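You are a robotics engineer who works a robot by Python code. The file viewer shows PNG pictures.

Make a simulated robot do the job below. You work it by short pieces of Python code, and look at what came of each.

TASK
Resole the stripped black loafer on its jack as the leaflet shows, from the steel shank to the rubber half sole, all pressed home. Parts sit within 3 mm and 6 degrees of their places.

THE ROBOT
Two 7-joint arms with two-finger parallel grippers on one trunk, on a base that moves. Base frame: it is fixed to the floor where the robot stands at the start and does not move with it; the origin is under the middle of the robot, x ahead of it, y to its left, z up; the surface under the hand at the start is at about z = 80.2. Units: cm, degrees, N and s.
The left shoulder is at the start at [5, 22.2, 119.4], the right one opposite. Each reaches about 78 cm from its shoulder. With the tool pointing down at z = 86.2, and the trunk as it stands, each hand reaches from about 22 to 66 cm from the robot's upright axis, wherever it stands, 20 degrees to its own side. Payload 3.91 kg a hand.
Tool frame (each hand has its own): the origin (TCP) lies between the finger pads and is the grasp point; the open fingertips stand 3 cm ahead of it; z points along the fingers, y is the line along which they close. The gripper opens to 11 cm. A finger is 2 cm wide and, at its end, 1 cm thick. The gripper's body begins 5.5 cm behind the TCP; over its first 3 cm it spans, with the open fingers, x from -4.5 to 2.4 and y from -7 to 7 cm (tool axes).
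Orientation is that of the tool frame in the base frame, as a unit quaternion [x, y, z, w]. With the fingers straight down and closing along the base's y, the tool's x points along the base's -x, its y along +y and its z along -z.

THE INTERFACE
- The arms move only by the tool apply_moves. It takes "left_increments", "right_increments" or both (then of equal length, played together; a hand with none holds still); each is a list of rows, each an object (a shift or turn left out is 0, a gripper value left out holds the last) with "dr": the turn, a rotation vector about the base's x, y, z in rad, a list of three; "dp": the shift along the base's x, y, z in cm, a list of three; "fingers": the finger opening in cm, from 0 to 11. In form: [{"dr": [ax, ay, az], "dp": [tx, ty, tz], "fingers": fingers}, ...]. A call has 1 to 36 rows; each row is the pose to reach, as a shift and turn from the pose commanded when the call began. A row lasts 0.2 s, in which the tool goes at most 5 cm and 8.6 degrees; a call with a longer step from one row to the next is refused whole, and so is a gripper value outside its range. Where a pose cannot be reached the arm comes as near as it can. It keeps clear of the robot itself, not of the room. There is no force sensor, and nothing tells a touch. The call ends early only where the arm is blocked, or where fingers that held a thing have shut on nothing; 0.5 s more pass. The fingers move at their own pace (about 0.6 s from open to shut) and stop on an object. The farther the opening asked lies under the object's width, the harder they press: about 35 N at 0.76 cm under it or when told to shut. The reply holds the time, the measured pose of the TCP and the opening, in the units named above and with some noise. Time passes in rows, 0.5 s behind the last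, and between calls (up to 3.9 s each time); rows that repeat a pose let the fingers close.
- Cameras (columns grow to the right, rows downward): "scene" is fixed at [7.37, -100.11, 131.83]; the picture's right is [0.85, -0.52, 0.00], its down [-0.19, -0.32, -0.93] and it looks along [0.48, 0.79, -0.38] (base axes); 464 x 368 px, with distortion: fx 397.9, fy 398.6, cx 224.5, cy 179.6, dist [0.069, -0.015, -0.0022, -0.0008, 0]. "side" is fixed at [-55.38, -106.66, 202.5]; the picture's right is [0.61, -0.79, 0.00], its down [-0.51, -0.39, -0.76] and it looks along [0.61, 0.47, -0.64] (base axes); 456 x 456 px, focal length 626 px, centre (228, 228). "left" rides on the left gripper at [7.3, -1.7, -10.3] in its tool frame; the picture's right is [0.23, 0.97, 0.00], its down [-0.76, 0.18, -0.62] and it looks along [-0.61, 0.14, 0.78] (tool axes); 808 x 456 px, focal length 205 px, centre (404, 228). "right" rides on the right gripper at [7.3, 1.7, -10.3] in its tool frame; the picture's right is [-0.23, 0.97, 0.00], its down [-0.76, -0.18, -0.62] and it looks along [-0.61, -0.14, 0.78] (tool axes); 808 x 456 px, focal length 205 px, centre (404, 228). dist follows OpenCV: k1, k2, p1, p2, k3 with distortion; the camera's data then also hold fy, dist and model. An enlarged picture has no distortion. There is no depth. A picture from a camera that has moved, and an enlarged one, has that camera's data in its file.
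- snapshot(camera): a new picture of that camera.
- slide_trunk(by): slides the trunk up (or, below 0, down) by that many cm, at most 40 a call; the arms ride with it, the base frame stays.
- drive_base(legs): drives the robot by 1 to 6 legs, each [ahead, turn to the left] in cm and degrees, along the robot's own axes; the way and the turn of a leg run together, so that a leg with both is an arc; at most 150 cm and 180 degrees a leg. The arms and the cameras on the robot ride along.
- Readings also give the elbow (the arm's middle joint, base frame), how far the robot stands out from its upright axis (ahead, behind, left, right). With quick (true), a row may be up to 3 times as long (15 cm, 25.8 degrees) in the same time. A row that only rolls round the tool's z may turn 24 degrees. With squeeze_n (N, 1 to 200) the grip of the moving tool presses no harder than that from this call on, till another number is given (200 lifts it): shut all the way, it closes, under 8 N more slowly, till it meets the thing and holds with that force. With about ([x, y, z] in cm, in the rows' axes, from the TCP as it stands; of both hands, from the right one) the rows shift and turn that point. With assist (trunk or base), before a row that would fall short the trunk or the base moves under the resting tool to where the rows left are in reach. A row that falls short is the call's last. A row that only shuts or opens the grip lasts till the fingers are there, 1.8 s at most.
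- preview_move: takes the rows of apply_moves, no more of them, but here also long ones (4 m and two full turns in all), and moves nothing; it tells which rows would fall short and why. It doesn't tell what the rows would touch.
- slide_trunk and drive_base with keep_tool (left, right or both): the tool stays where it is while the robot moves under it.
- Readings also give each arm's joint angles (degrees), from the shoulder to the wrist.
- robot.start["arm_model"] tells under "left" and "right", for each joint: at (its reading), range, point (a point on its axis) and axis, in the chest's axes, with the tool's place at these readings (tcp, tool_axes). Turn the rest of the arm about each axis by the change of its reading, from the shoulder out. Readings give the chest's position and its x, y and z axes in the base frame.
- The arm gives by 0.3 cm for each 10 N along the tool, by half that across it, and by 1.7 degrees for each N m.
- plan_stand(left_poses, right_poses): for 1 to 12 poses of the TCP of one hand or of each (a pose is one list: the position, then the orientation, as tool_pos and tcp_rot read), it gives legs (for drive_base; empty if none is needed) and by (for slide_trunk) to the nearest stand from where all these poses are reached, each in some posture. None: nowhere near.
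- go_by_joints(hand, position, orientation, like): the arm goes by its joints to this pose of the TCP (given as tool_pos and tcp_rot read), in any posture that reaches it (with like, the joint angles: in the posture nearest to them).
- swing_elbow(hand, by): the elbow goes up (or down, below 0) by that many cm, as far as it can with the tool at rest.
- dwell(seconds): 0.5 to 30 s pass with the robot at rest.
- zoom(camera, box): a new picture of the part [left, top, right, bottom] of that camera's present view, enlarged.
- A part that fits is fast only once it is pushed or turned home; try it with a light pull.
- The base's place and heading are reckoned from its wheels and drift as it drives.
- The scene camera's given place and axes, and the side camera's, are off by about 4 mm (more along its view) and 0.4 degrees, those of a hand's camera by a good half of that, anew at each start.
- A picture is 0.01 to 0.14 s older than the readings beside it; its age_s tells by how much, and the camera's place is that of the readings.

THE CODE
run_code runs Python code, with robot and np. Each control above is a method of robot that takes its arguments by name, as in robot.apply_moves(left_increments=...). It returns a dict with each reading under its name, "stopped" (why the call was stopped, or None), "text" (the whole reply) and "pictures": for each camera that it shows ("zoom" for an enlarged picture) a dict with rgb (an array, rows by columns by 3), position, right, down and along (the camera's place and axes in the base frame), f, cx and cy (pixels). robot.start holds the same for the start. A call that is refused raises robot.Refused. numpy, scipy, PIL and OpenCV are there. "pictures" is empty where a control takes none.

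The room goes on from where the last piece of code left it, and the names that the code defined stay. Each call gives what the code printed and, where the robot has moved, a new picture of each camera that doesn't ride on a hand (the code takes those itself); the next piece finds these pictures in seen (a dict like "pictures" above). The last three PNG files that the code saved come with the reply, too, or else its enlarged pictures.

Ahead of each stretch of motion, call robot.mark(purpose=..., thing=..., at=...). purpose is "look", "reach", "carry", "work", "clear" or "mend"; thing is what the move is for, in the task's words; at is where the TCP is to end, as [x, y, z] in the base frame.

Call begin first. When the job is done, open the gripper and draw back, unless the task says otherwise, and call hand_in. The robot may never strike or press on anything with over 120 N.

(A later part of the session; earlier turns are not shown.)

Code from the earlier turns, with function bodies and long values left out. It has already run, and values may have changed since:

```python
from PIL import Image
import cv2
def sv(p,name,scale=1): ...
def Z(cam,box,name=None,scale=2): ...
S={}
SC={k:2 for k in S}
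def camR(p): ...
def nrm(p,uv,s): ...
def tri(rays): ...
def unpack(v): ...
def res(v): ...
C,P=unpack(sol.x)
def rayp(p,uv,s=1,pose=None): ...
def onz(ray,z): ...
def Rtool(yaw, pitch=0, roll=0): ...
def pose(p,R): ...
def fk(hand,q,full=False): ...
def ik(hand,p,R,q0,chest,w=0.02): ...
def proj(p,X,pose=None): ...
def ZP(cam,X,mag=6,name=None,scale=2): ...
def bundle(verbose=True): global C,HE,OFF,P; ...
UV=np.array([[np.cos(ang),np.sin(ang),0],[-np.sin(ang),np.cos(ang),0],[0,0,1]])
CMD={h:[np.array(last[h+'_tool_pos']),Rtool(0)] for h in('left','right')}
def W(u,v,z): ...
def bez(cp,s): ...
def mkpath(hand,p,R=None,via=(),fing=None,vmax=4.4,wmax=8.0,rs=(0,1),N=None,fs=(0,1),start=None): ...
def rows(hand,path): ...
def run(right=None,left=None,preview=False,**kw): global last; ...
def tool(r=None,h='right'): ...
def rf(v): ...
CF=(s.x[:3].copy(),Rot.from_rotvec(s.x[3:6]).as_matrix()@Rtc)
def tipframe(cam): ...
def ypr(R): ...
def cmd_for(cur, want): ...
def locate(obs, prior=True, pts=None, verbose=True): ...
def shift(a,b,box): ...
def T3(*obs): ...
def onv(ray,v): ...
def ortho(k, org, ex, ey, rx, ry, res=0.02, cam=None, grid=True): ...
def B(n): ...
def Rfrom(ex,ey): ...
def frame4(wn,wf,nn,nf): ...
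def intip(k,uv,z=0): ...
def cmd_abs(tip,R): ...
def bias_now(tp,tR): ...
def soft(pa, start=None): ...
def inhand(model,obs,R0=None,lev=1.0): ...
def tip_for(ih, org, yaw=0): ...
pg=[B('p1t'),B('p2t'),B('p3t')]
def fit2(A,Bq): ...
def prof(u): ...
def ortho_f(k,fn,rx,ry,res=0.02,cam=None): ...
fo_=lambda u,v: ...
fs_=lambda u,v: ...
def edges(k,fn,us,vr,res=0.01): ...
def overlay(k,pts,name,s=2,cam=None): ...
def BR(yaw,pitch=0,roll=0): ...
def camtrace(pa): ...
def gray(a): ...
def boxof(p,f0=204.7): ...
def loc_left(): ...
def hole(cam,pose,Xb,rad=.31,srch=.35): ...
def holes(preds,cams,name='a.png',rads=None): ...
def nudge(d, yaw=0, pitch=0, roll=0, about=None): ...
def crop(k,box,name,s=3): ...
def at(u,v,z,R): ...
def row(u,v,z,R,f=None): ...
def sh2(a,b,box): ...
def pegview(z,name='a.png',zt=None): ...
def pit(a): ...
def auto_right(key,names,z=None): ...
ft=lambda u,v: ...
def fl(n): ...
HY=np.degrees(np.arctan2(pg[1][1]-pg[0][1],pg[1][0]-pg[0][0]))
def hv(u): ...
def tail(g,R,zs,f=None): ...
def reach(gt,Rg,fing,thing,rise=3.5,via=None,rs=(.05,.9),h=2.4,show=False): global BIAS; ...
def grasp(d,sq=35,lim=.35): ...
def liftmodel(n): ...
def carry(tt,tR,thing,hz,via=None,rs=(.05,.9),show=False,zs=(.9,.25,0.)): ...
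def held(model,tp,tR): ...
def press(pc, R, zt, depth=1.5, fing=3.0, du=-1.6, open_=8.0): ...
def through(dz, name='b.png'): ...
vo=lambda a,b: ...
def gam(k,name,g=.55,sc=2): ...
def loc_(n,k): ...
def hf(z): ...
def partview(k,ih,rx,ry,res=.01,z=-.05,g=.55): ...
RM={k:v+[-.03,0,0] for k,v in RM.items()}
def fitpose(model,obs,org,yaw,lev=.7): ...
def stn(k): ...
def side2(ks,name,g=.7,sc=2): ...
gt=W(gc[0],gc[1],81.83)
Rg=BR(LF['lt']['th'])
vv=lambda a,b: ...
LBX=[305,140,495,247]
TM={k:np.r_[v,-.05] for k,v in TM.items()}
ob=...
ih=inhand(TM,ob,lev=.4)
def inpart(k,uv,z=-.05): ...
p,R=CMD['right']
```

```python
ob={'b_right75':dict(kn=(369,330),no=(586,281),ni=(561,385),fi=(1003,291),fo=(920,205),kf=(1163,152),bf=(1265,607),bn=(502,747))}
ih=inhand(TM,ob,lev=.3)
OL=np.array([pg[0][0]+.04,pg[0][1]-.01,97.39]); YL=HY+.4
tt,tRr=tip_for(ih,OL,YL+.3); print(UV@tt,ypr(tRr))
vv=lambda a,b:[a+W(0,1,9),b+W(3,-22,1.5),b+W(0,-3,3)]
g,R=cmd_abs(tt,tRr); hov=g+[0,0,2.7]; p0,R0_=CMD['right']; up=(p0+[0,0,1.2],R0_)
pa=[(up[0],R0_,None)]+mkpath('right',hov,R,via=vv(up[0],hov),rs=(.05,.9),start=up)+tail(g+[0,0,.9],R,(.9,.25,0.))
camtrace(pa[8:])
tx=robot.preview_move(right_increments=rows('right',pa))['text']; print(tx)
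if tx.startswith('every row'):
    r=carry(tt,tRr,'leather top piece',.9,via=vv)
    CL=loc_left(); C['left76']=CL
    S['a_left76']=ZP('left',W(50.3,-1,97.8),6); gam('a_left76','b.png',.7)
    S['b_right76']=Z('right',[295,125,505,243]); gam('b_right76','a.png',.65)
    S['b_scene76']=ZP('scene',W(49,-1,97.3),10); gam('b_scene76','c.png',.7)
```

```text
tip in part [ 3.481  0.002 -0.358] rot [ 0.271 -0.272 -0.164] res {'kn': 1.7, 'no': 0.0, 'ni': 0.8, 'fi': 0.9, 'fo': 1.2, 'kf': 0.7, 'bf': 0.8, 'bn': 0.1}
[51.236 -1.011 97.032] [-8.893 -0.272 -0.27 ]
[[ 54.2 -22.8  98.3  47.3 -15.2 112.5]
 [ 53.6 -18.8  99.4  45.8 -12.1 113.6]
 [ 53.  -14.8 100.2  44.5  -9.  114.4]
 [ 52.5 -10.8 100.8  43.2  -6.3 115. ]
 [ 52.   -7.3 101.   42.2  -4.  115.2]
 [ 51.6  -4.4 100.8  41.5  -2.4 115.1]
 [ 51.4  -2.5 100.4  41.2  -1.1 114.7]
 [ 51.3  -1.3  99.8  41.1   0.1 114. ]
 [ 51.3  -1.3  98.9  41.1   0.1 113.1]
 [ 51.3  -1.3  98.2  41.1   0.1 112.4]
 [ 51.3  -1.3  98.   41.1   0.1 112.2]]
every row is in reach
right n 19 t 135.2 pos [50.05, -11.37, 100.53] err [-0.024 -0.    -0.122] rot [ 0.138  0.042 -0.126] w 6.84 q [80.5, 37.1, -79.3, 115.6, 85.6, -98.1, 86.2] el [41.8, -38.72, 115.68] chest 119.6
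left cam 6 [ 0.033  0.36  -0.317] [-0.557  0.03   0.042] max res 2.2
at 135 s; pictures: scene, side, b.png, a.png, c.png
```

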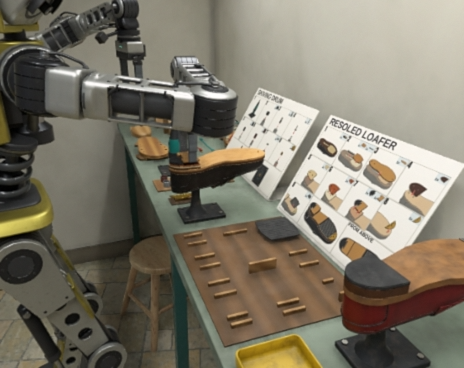

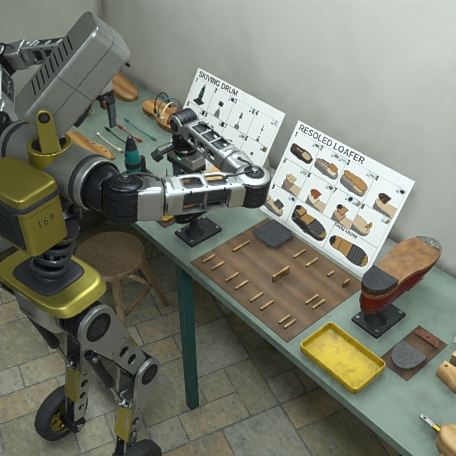

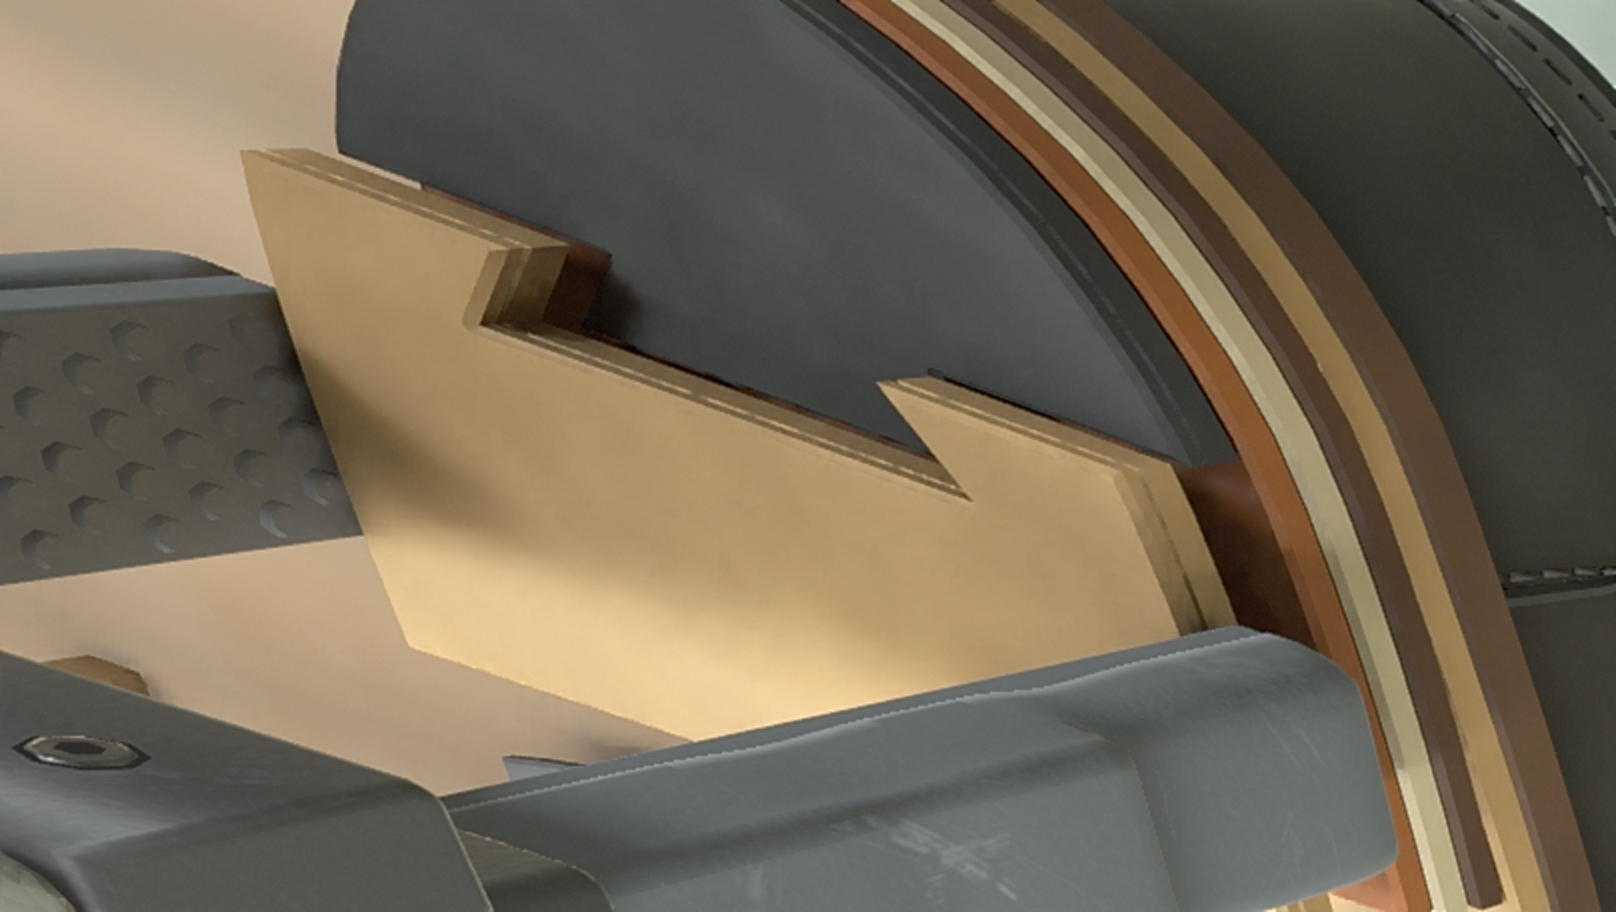

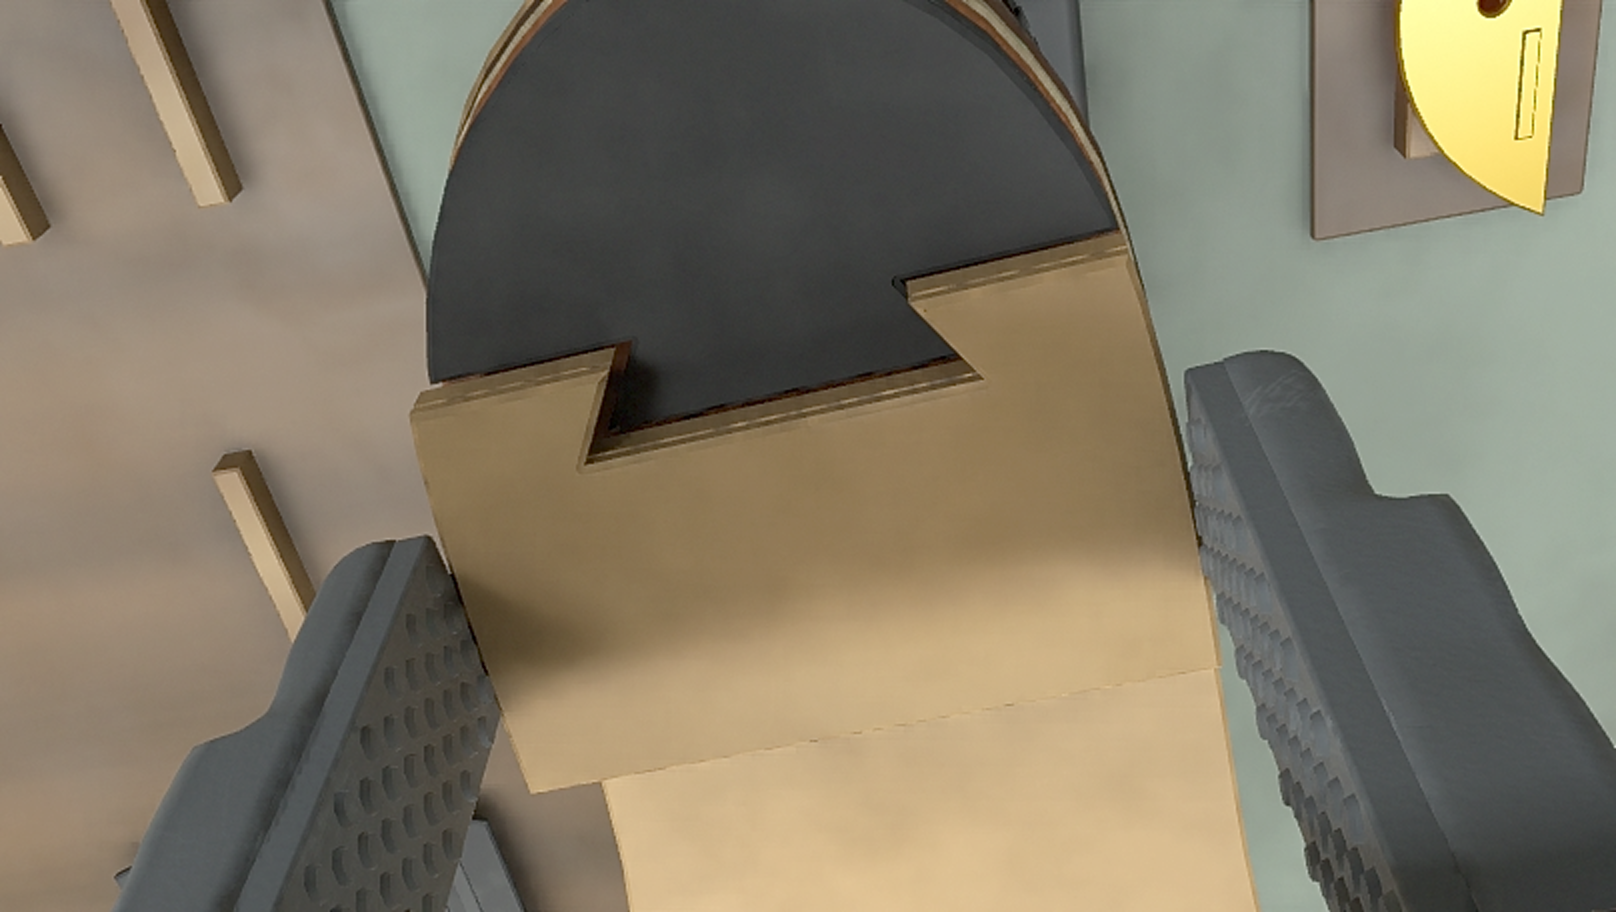

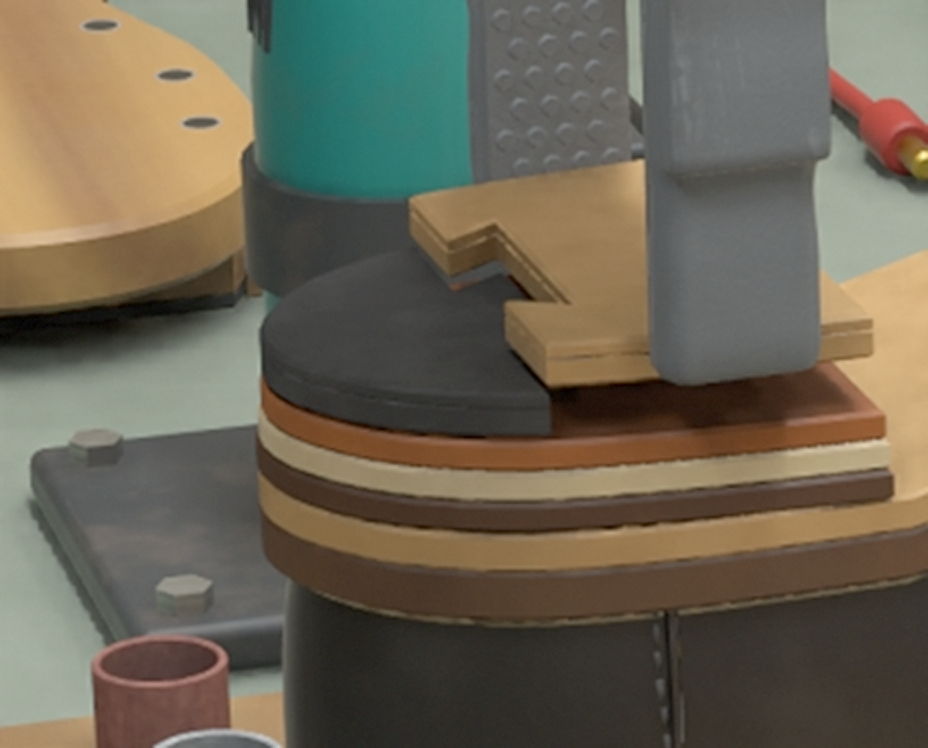

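```python
eL=fitpose(TM,{'a_left76':dict(kn=(242,151),no=(503,250),ni=(478,324),fi=(971,501),fo=(877,382),kf=(1127,471),bn=(408,646)),'b_scene76':dict(kn=(548,348),no=(506,303),kf=(410,200),fo=(448,243),bn=(872,320))},OL,YL)
eR=fitpose(RM,{'a_left76':dict(n=(340,152),ni=(611,255),f=(1198,466)),'a_left74':dict(n=(332,271),no=(555,432),fi=(888,476),fo=(968,582),f=(1113,558)),'b_scene76':dict(n=(551,400))},OL,YL,lev=.3)
ob={'b_right76':dict(kn=(412,417),no=(608,373),ni=(585,465),fi=(983,378),fo=(909,300),kf=(1129,252),bf=(1221,666),bn=(531,794))}
ih=inhand(TM,ob,lev=.3)
dz=eL[2]-eR[2]
for n,uv in dict(n=(431,383),ni=(630,343),fi=(899,282),f=(1119,228)).items(): print(n,inpart('b_right76',uv,-.05-dz)-RM[n])
S['c_right76']=Z('right',[362,150,432,189.5]); gam('c_right76','a.png',.5)
```

```text
off uvz [-0.09  -0.015  0.702] roll/nose-down/yaw [-0.41  -0.144  0.478] res [('kn', 3.7), ('no', 2.8), ('ni', 2.8), ('fi', 1.0), ('fo', 0.6), ('kf', 5.6), ('bn', 0.6), ('kn', 1.1), ('no', 0.9), ('kf', 3.0), ('fo', 0.6), ('bn', 3.9)]
off uvz [ 0.022 -0.035 -0.043] roll/nose-down/yaw [-0.961 -0.11  -0.005] res [('n', 0.9), ('ni', 3.4), ('f', 6.1), ('n', 1.3), ('no', 2.0), ('fi', 0.5), ('fo', 0.3), ('f', 1.0), ('n', 0.3)]
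tip in part [ 3.476  0.003 -0.351] rot [ 0.034 -0.436 -0.043] res {'kn': 2.4, 'no': 1.3, 'ni': 0.8, 'fi': 0.7, 'fo': 1.6, 'kf': 0.2, 'bf': 1.6, 'bn': 0.6}
n [ 0.088  0.    -0.745]
ni [ 0.14  -0.001 -0.745]
fi [ 0.147  0.004 -0.745]
f [ 0.118  0.05  -0.745]
at 135 s; pictures: a.png
```

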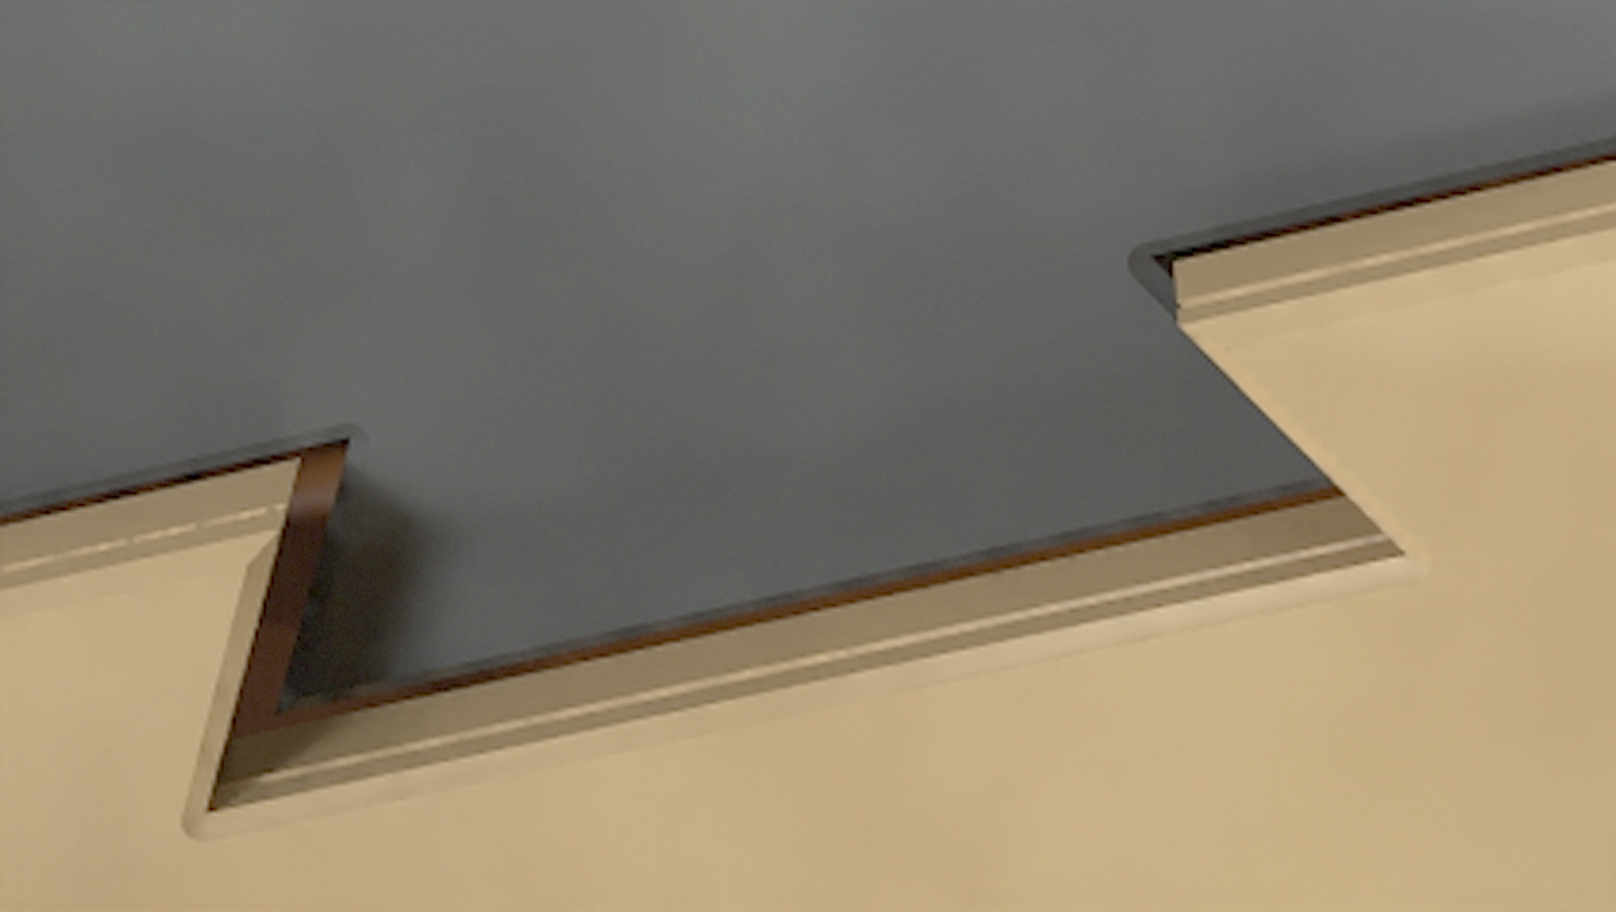

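```python
p,R=nudge([.12,-.005,0],yaw=-.35,roll=-.3,about=[49.4,-1.1,97.6])
robot.mark(purpose='carry',thing='leather top piece',at=[float(x) for x in p+[0,0,-.8]])
r=run([(p+[0,0,-.04],R,None),(p+[0,0,-.2],R,None)])
CL=loc_left(); C['left77']=CL
S['a_left77']=Z('left',boxof(S['a_left76'])); gam('a_left77','b.png',.6)
S['c_right77']=Z('right',[362,150,432,189.5]); gam('c_right77','a.png',.5)
S['b_scene77']=ZP('scene',W(49,-1,97.3),10); gam('b_scene77','c.png',.7)
```

```text
right n 2 t 135.7 pos [50.17, -11.34, 100.46] err [-0.022  0.054  0.008] rot [ 0.432 -0.018  0.224] w 6.84 q [80.5, 37.1, -79.2, 115.5, 85.6, -98.0, 86.0] el [41.97, -38.55, 115.68] chest 119.6
left cam 6 [ 0.034  0.379 -0.322] [-0.58   0.028  0.051] max res 1.8
at 136 s; pictures: scene, side, b.png, a.png, c.png
```

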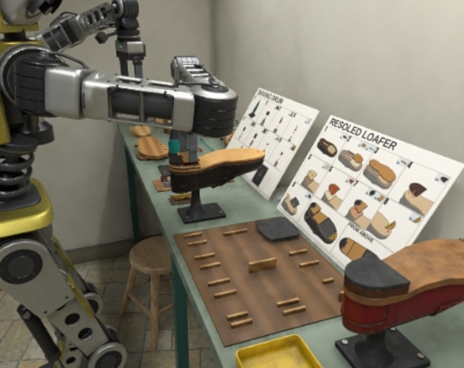

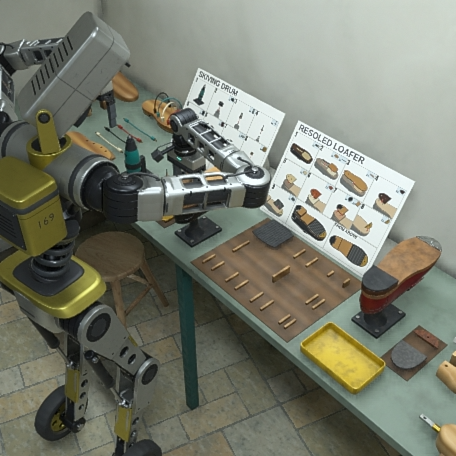

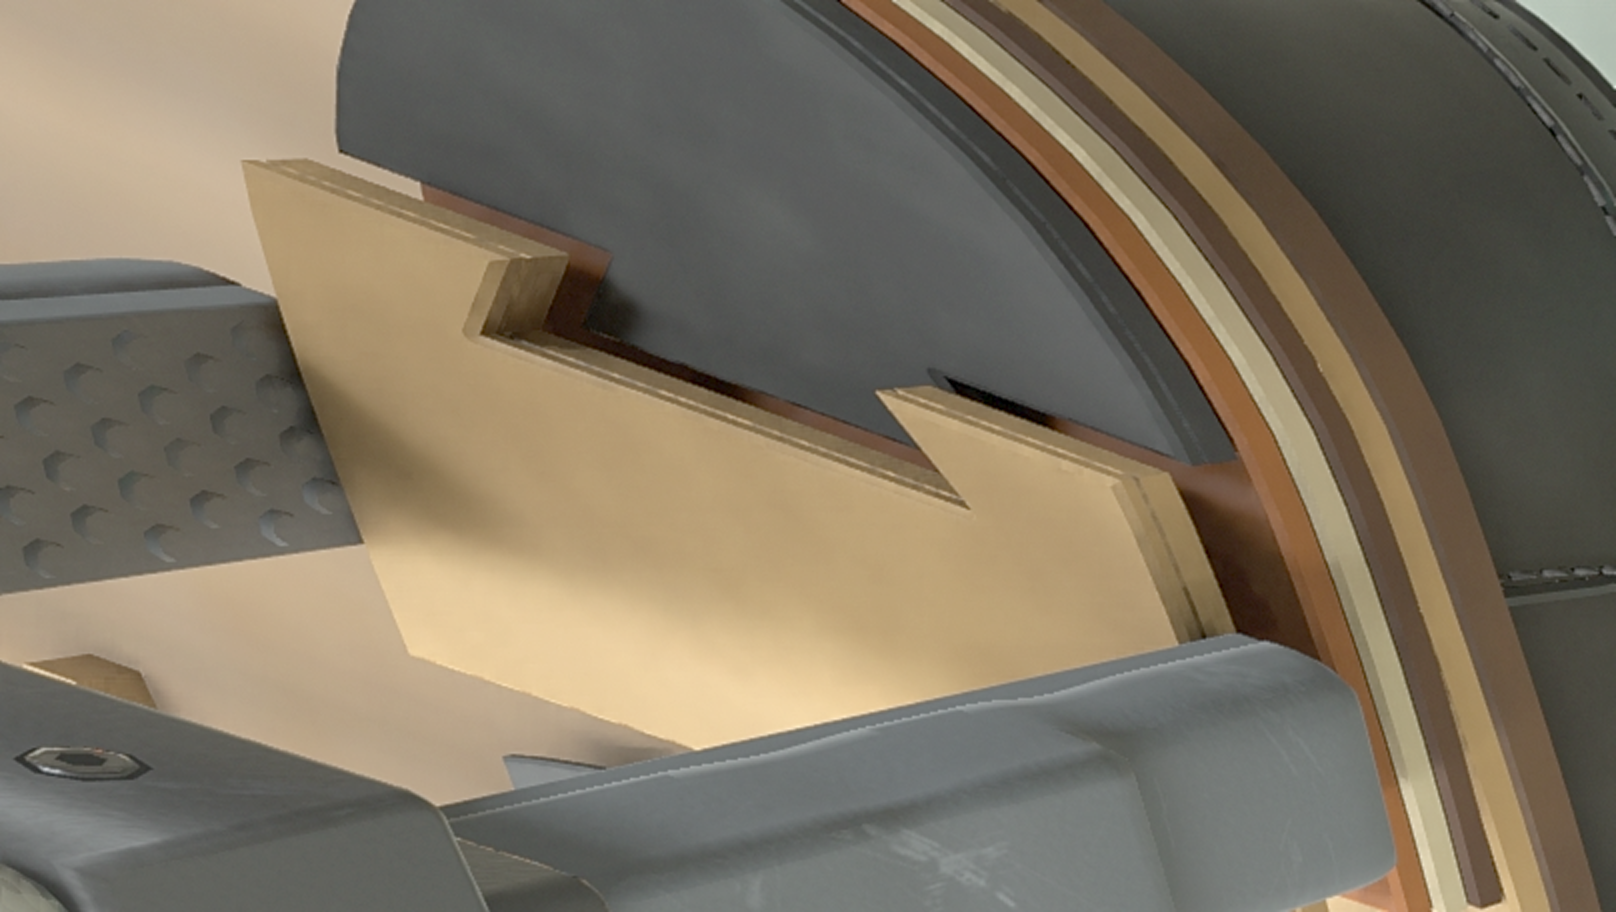

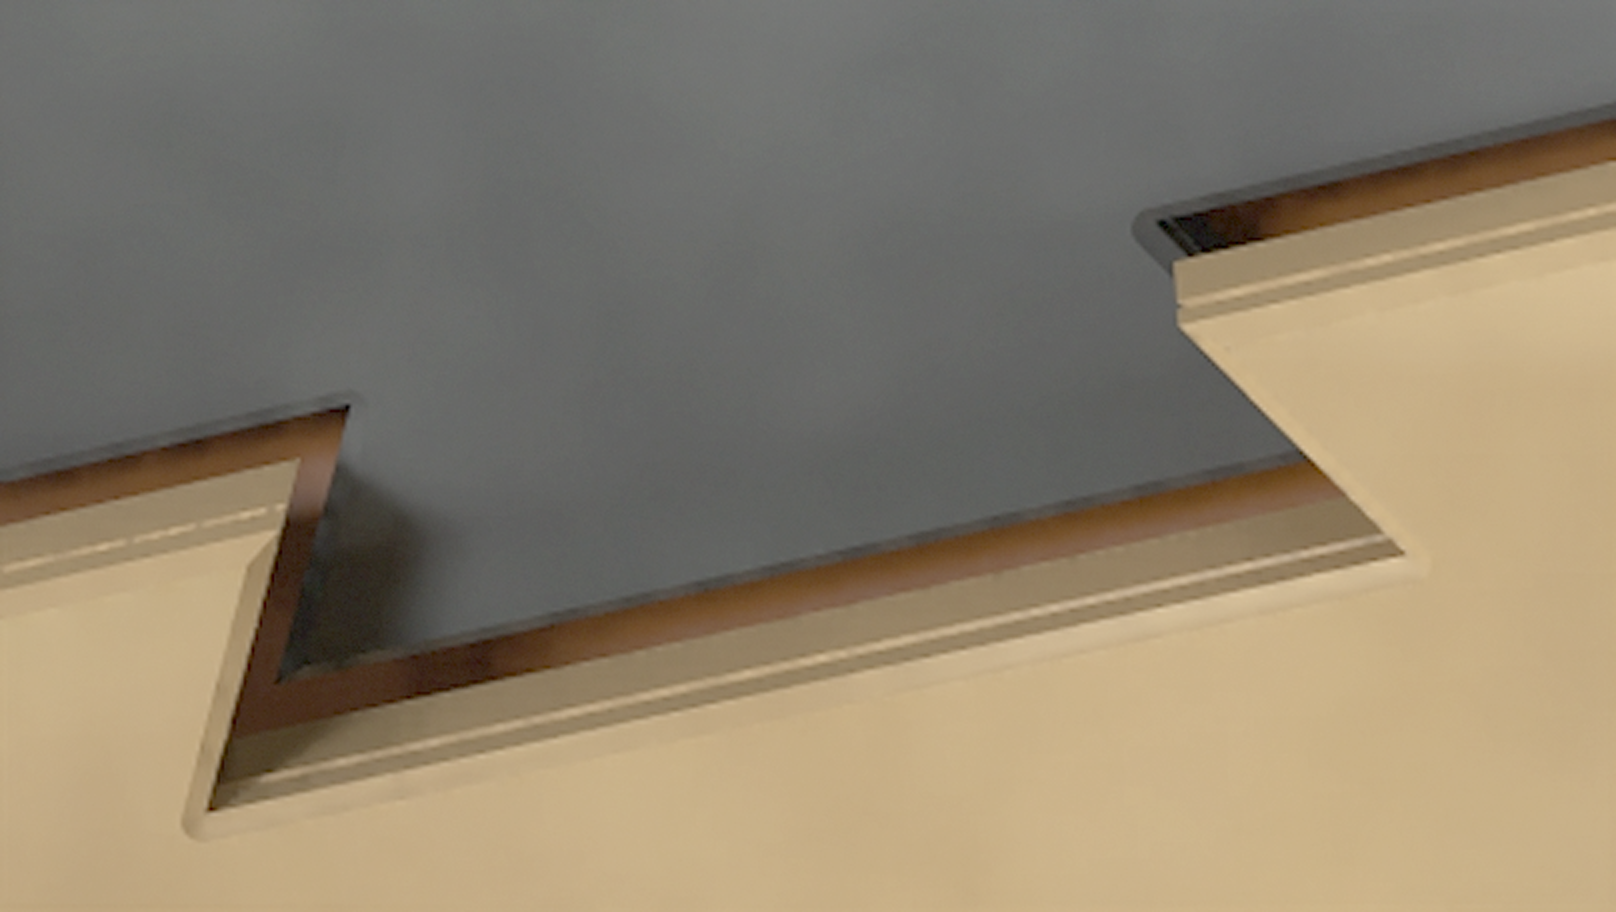

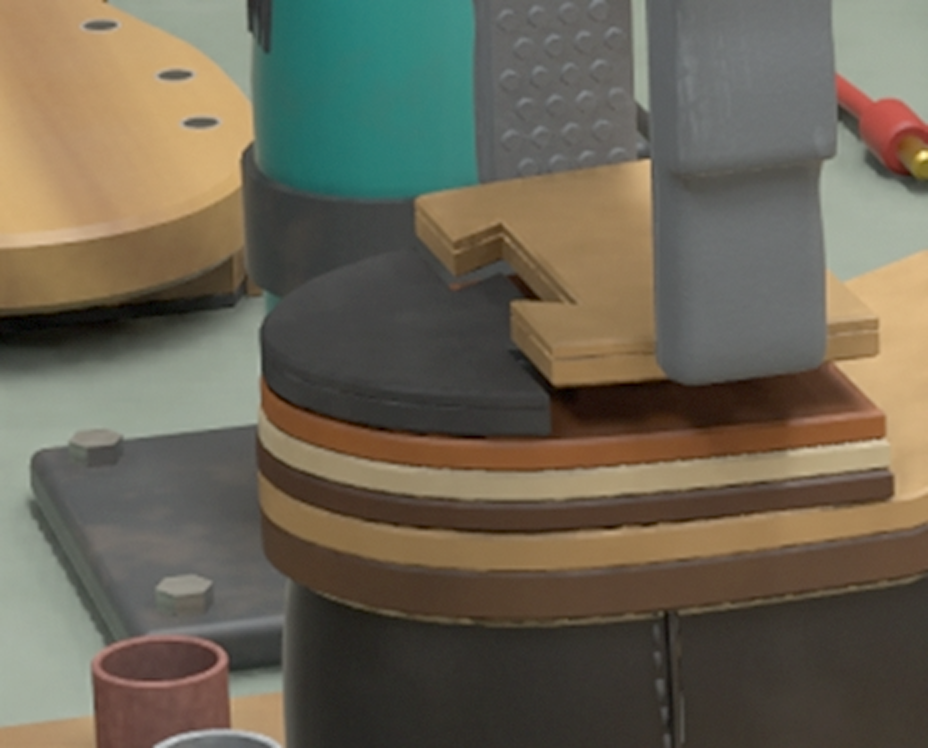

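```python
S['c_right78']=Z('right',[362,150,432,189.5]); gam('c_right78','a.png',.5)
S['b_scene78']=ZP('scene',W(49,-1,97.3),10); SC['b_scene78']=2
S['a_left78']=Z('left',boxof(S['a_left76'])); SC['a_left78']=2; C['left78']=loc_left()
def track(k0,k1,uv,h=14,sr=40):
    s=SC.get(k0,2); x,y=int(uv[0]/s),int(uv[1]/s)
    A=np.log(gray(S[k0]['rgb'])+10);Bq=np.log(gray(S[k1]['rgb'])+10)
    x0,y0=max(x-h-sr,0),max(y-h-sr,0)
    m=cv2.matchTemplate(Bq[y0:y+h+sr,x0:x+h+sr],A[y-h:y+h,x-h:x+h],cv2.TM_CCOEFF_NORMED);_,mx,_,loc=cv2.minMaxLoc(m)
    M_=np.array([[1,0,loc[0]+x0],[0,1,loc[1]+y0]],np.float32)
    try: cc,M_=cv2.findTransformECC(A[y-h:y+h,x-h:x+h],Bq,M_,cv2.MOTION_TRANSLATION,(3,60,1e-5),None,3)
    except cv2.error: pass
    return tuple(np.array(uv)+s*(M_[:,2]-[x-h,y-h]))
O76={'a_left76':dict(kn=(242,151),no=(503,250),ni=(478,324),fi=(971,501),fo=(877,382),kf=(1127,471),bn=(408,646)),'b_scene76':dict(kn=(548,348),no=(506,303),kf=(410,200),fo=(448,243),bn=(872,320))}
def retrack(O,m): return {m[k]:{n:track(k,m[k],uv,8,14) for n,uv in d.items()} for k,d in O.items()}
eL=fitpose(TM,retrack(O76,{'a_left76':'a_left78','b_scene76':'b_scene78'}),OL,YL)
dz=eL[2]-eR[2]
for n,uv in dict(ni=(351,405),fi=(1156,219),no=(277,683)).items(): print(n,inpart('c_right78',track('c_right77','c_right78',uv),-.05-dz)-RM[n])
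for n,uv in dict(no=(277,537),fo=(1180,324),ni=(208,812),fi=(1405,553)).items(): print(n,inpart('c_right78',uv,-.05)-TM[n])
for n,uv in dict(no=(301,457),fo=(1174,262)).items(): print(n,'bottom',inpart('c_right78',uv,-.55)-TM[n])
```

```text
left cam 6 [ 0.037  0.378 -0.318] [-0.575  0.03   0.048] max res 1.9
off uvz [-0.009 -0.031  0.704] roll/nose-down/yaw [-0.262 -0.378  0.514] res [('kn', 3.0), ('no', 3.9), ('ni', 2.1), ('fi', 0.8), ('fo', 0.2), ('kf', 2.0), ('bn', 0.7), ('kn', 1.0), ('no', 1.0), ('kf', 2.1), ('fo', 0.3), ('bn', 5.0)]
ni [ 0.022  0.058 -0.747]
fi [ 0.022  0.044 -0.747]
no [ 0.013  0.016 -0.747]
no [ 0.017 -0.001 -0.   ]
fo [-0.004 -0.016 -0.   ]
ni [-0.015 -0.005 -0.   ]
fi [-0.005  0.009 -0.   ]
no bottom [-0.01   0.021 -0.5  ]
fo bottom [ 0.006 -0.018 -0.5  ]
at 136 s; pictures: a.png
```

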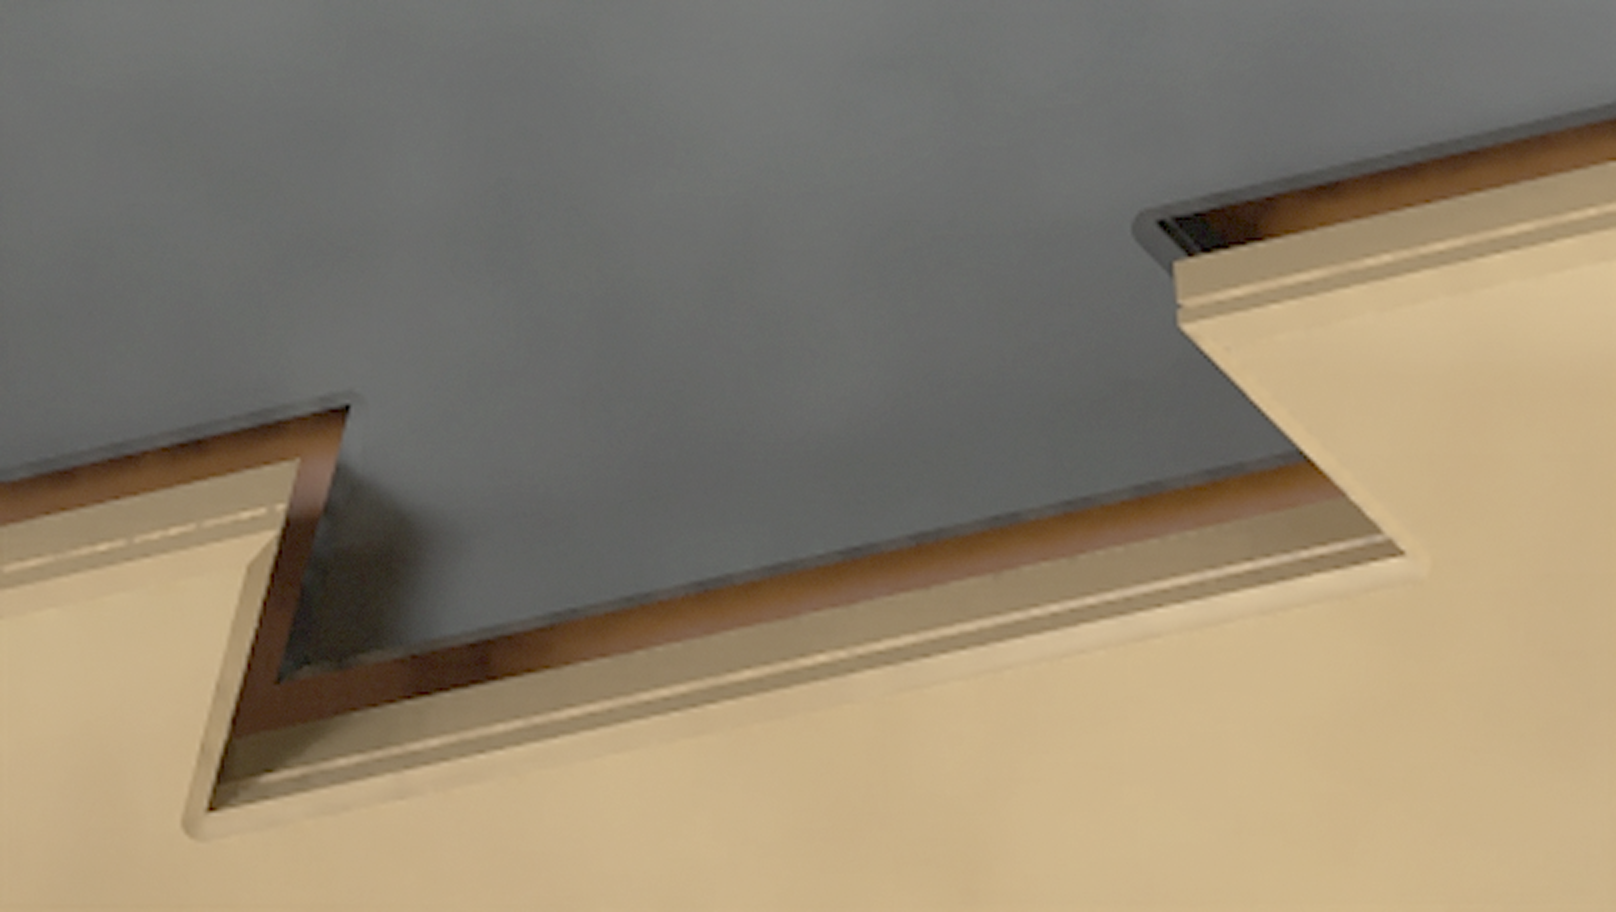

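```python
p,R=nudge([.01,.02,0])
r=run([(p+[0,0,-z],R,None) for z in(.2,.4,.6,.8)])
CL=loc_left(); C['left79']=CL
S['a_left79']=Z('left',boxof(S['a_left76'])); gam('a_left79','b.png',.6)
S['b_right79']=Z('right',[295,125,505,243]); gam('b_right79','a.png',.6)
S['b_scene79']=ZP('scene',W(49,-1,97.3),10); gam('b_scene79','c.png',.7)
```

```text
right n 4 t 137.1 pos [50.1, -11.28, 99.79] err [-0.106  0.097  0.138] rot [-0.044 -0.212 -0.002] w 6.84 q [79.8, 37.0, -79.8, 115.5, 84.4, -97.6, 86.2] el [41.79, -38.61, 115.57] chest 119.6
left cam 6 [-0.003  0.278 -0.2  ] [-0.4    0.01   0.018] max res 3.4
at 137 s; pictures: scene, side, b.png, a.png, c.png
```

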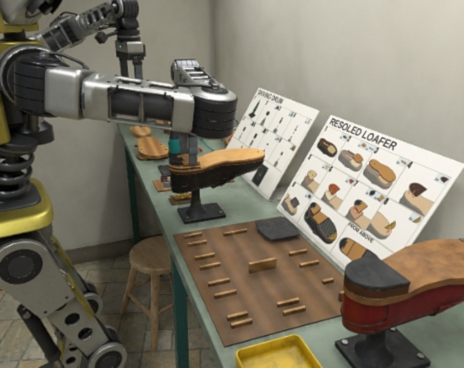

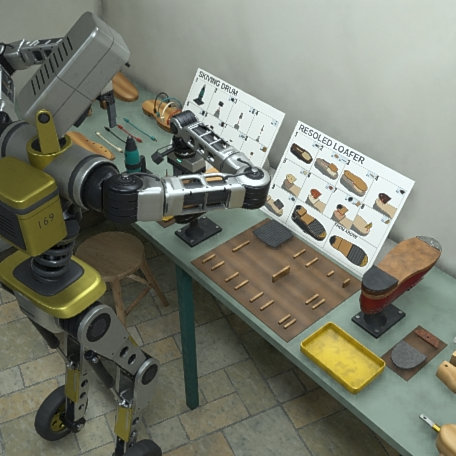

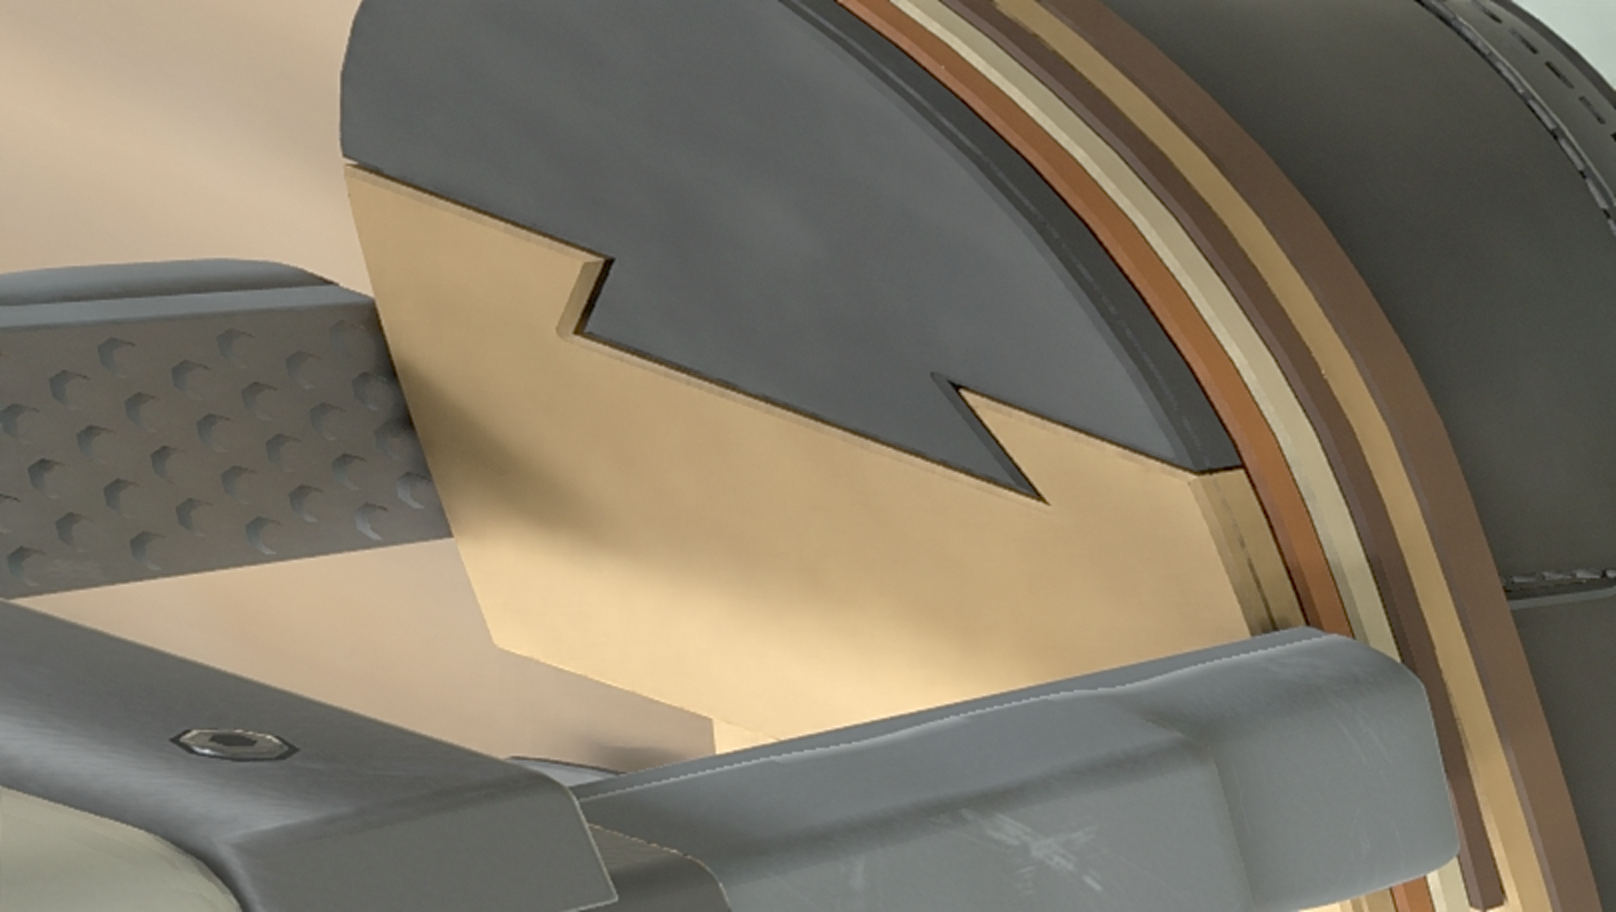

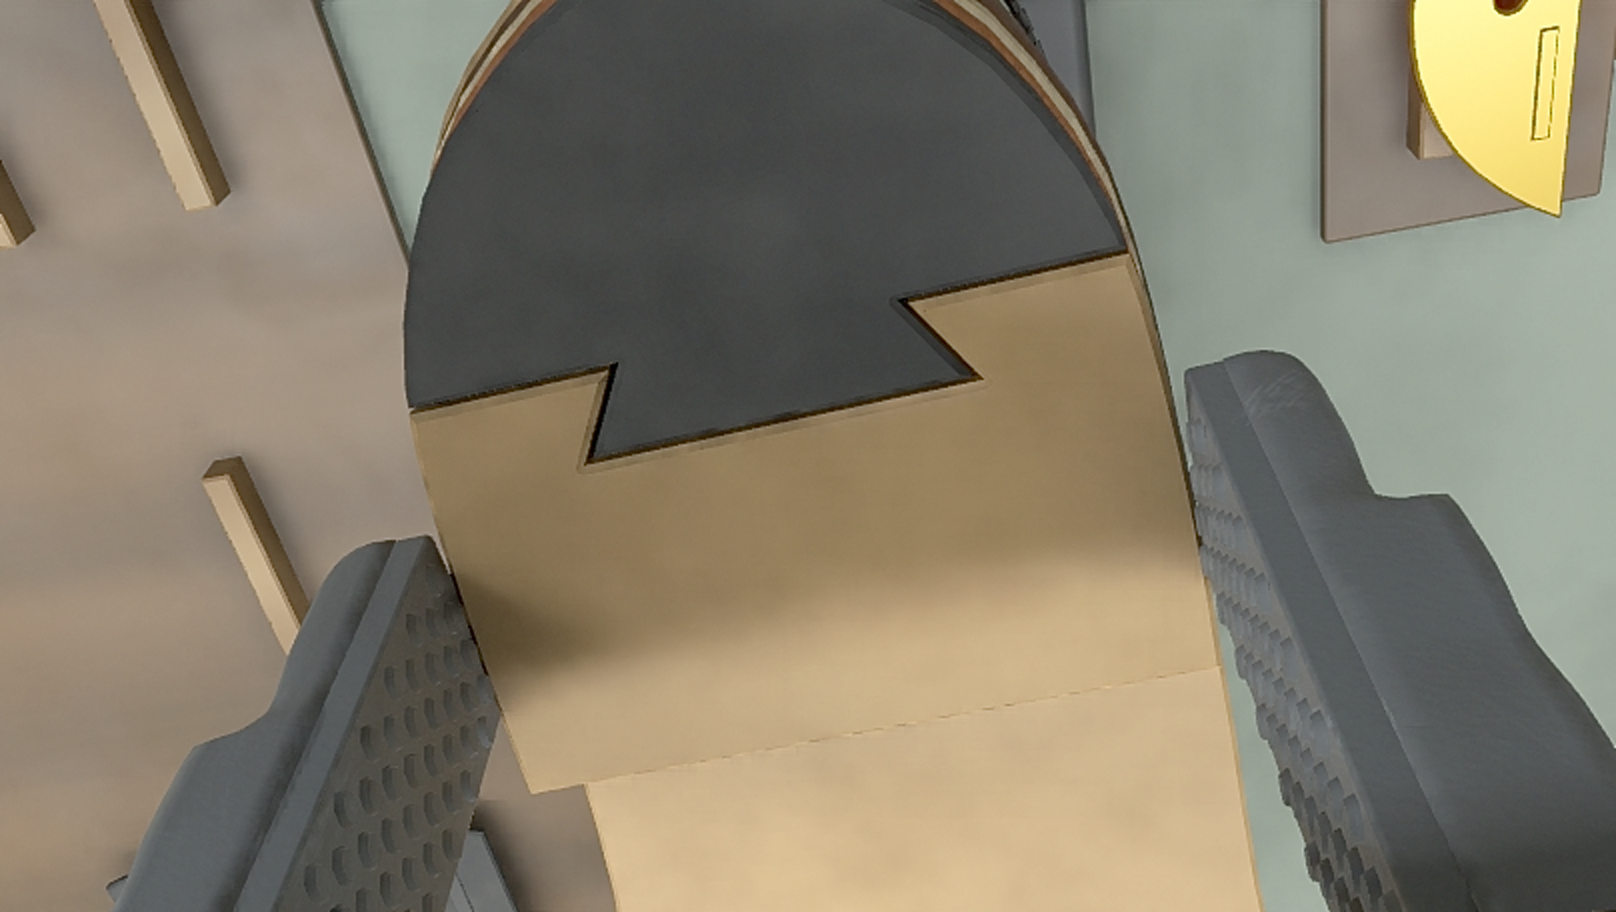

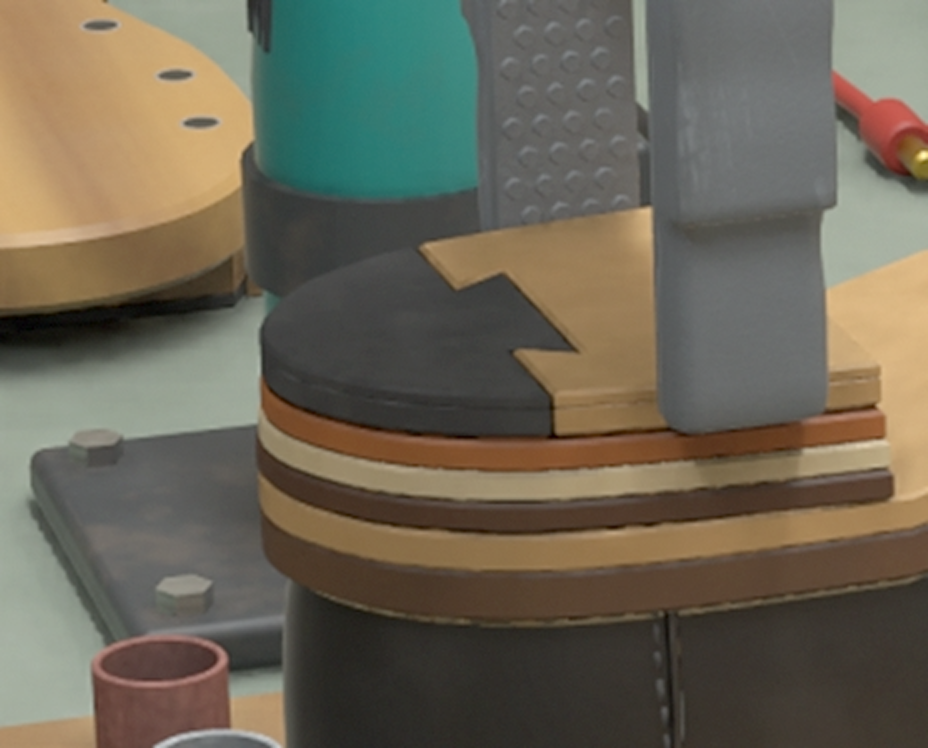

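```python
p,R=CMD['right']; pG=p+W(-.03,.02,.08); RG=R
pc=pG+[0,0,.35]
robot.mark(purpose='work',thing='leather top piece',at=[float(x) for x in pc])
pr=press(pc,R,97.39,open_=7.6,du=0,fing=3.0)
r=run([(p,R,7.6)]+pr)
S['b_scene80']=ZP('scene',W(49,-1,97.3),10)
r=run([(pc+[0,0,-.2],RG,None),(pc+[0,0,.4],RG,None),(pc+[0,0,.4],RG,7.6),(pG+[0,0,.03],RG,7.6),(pG+[0,0,.03],RG,0.0)],squeeze_n=2)
S['b_scene81']=ZP('scene',W(49,-1,97.3),10)
side2(['b_scene80','b_scene81'],'a.png')
```

```text
right n 8 t 139.2 pos [50.04, -11.05, 100.24] err [-0.14   0.301  1.658] rot [ 0.378 -0.704  0.113] w 3.07 q [79.7, 36.8, -79.3, 115.5, 84.2, -97.6, 86.2] el [41.92, -38.61, 115.86] chest 119.56
right n 5 t 141.3 pos [50.24, -11.27, 99.87] err [0.06  0.081 0.108] rot [-0.026  0.016 -0.003] w 6.99 q [79.5, 36.6, -79.4, 115.0, 84.4, -98.1, 86.2] el [42.23, -38.22, 115.35] chest 119.63
at 141 s; pictures: scene, side, a.png
```

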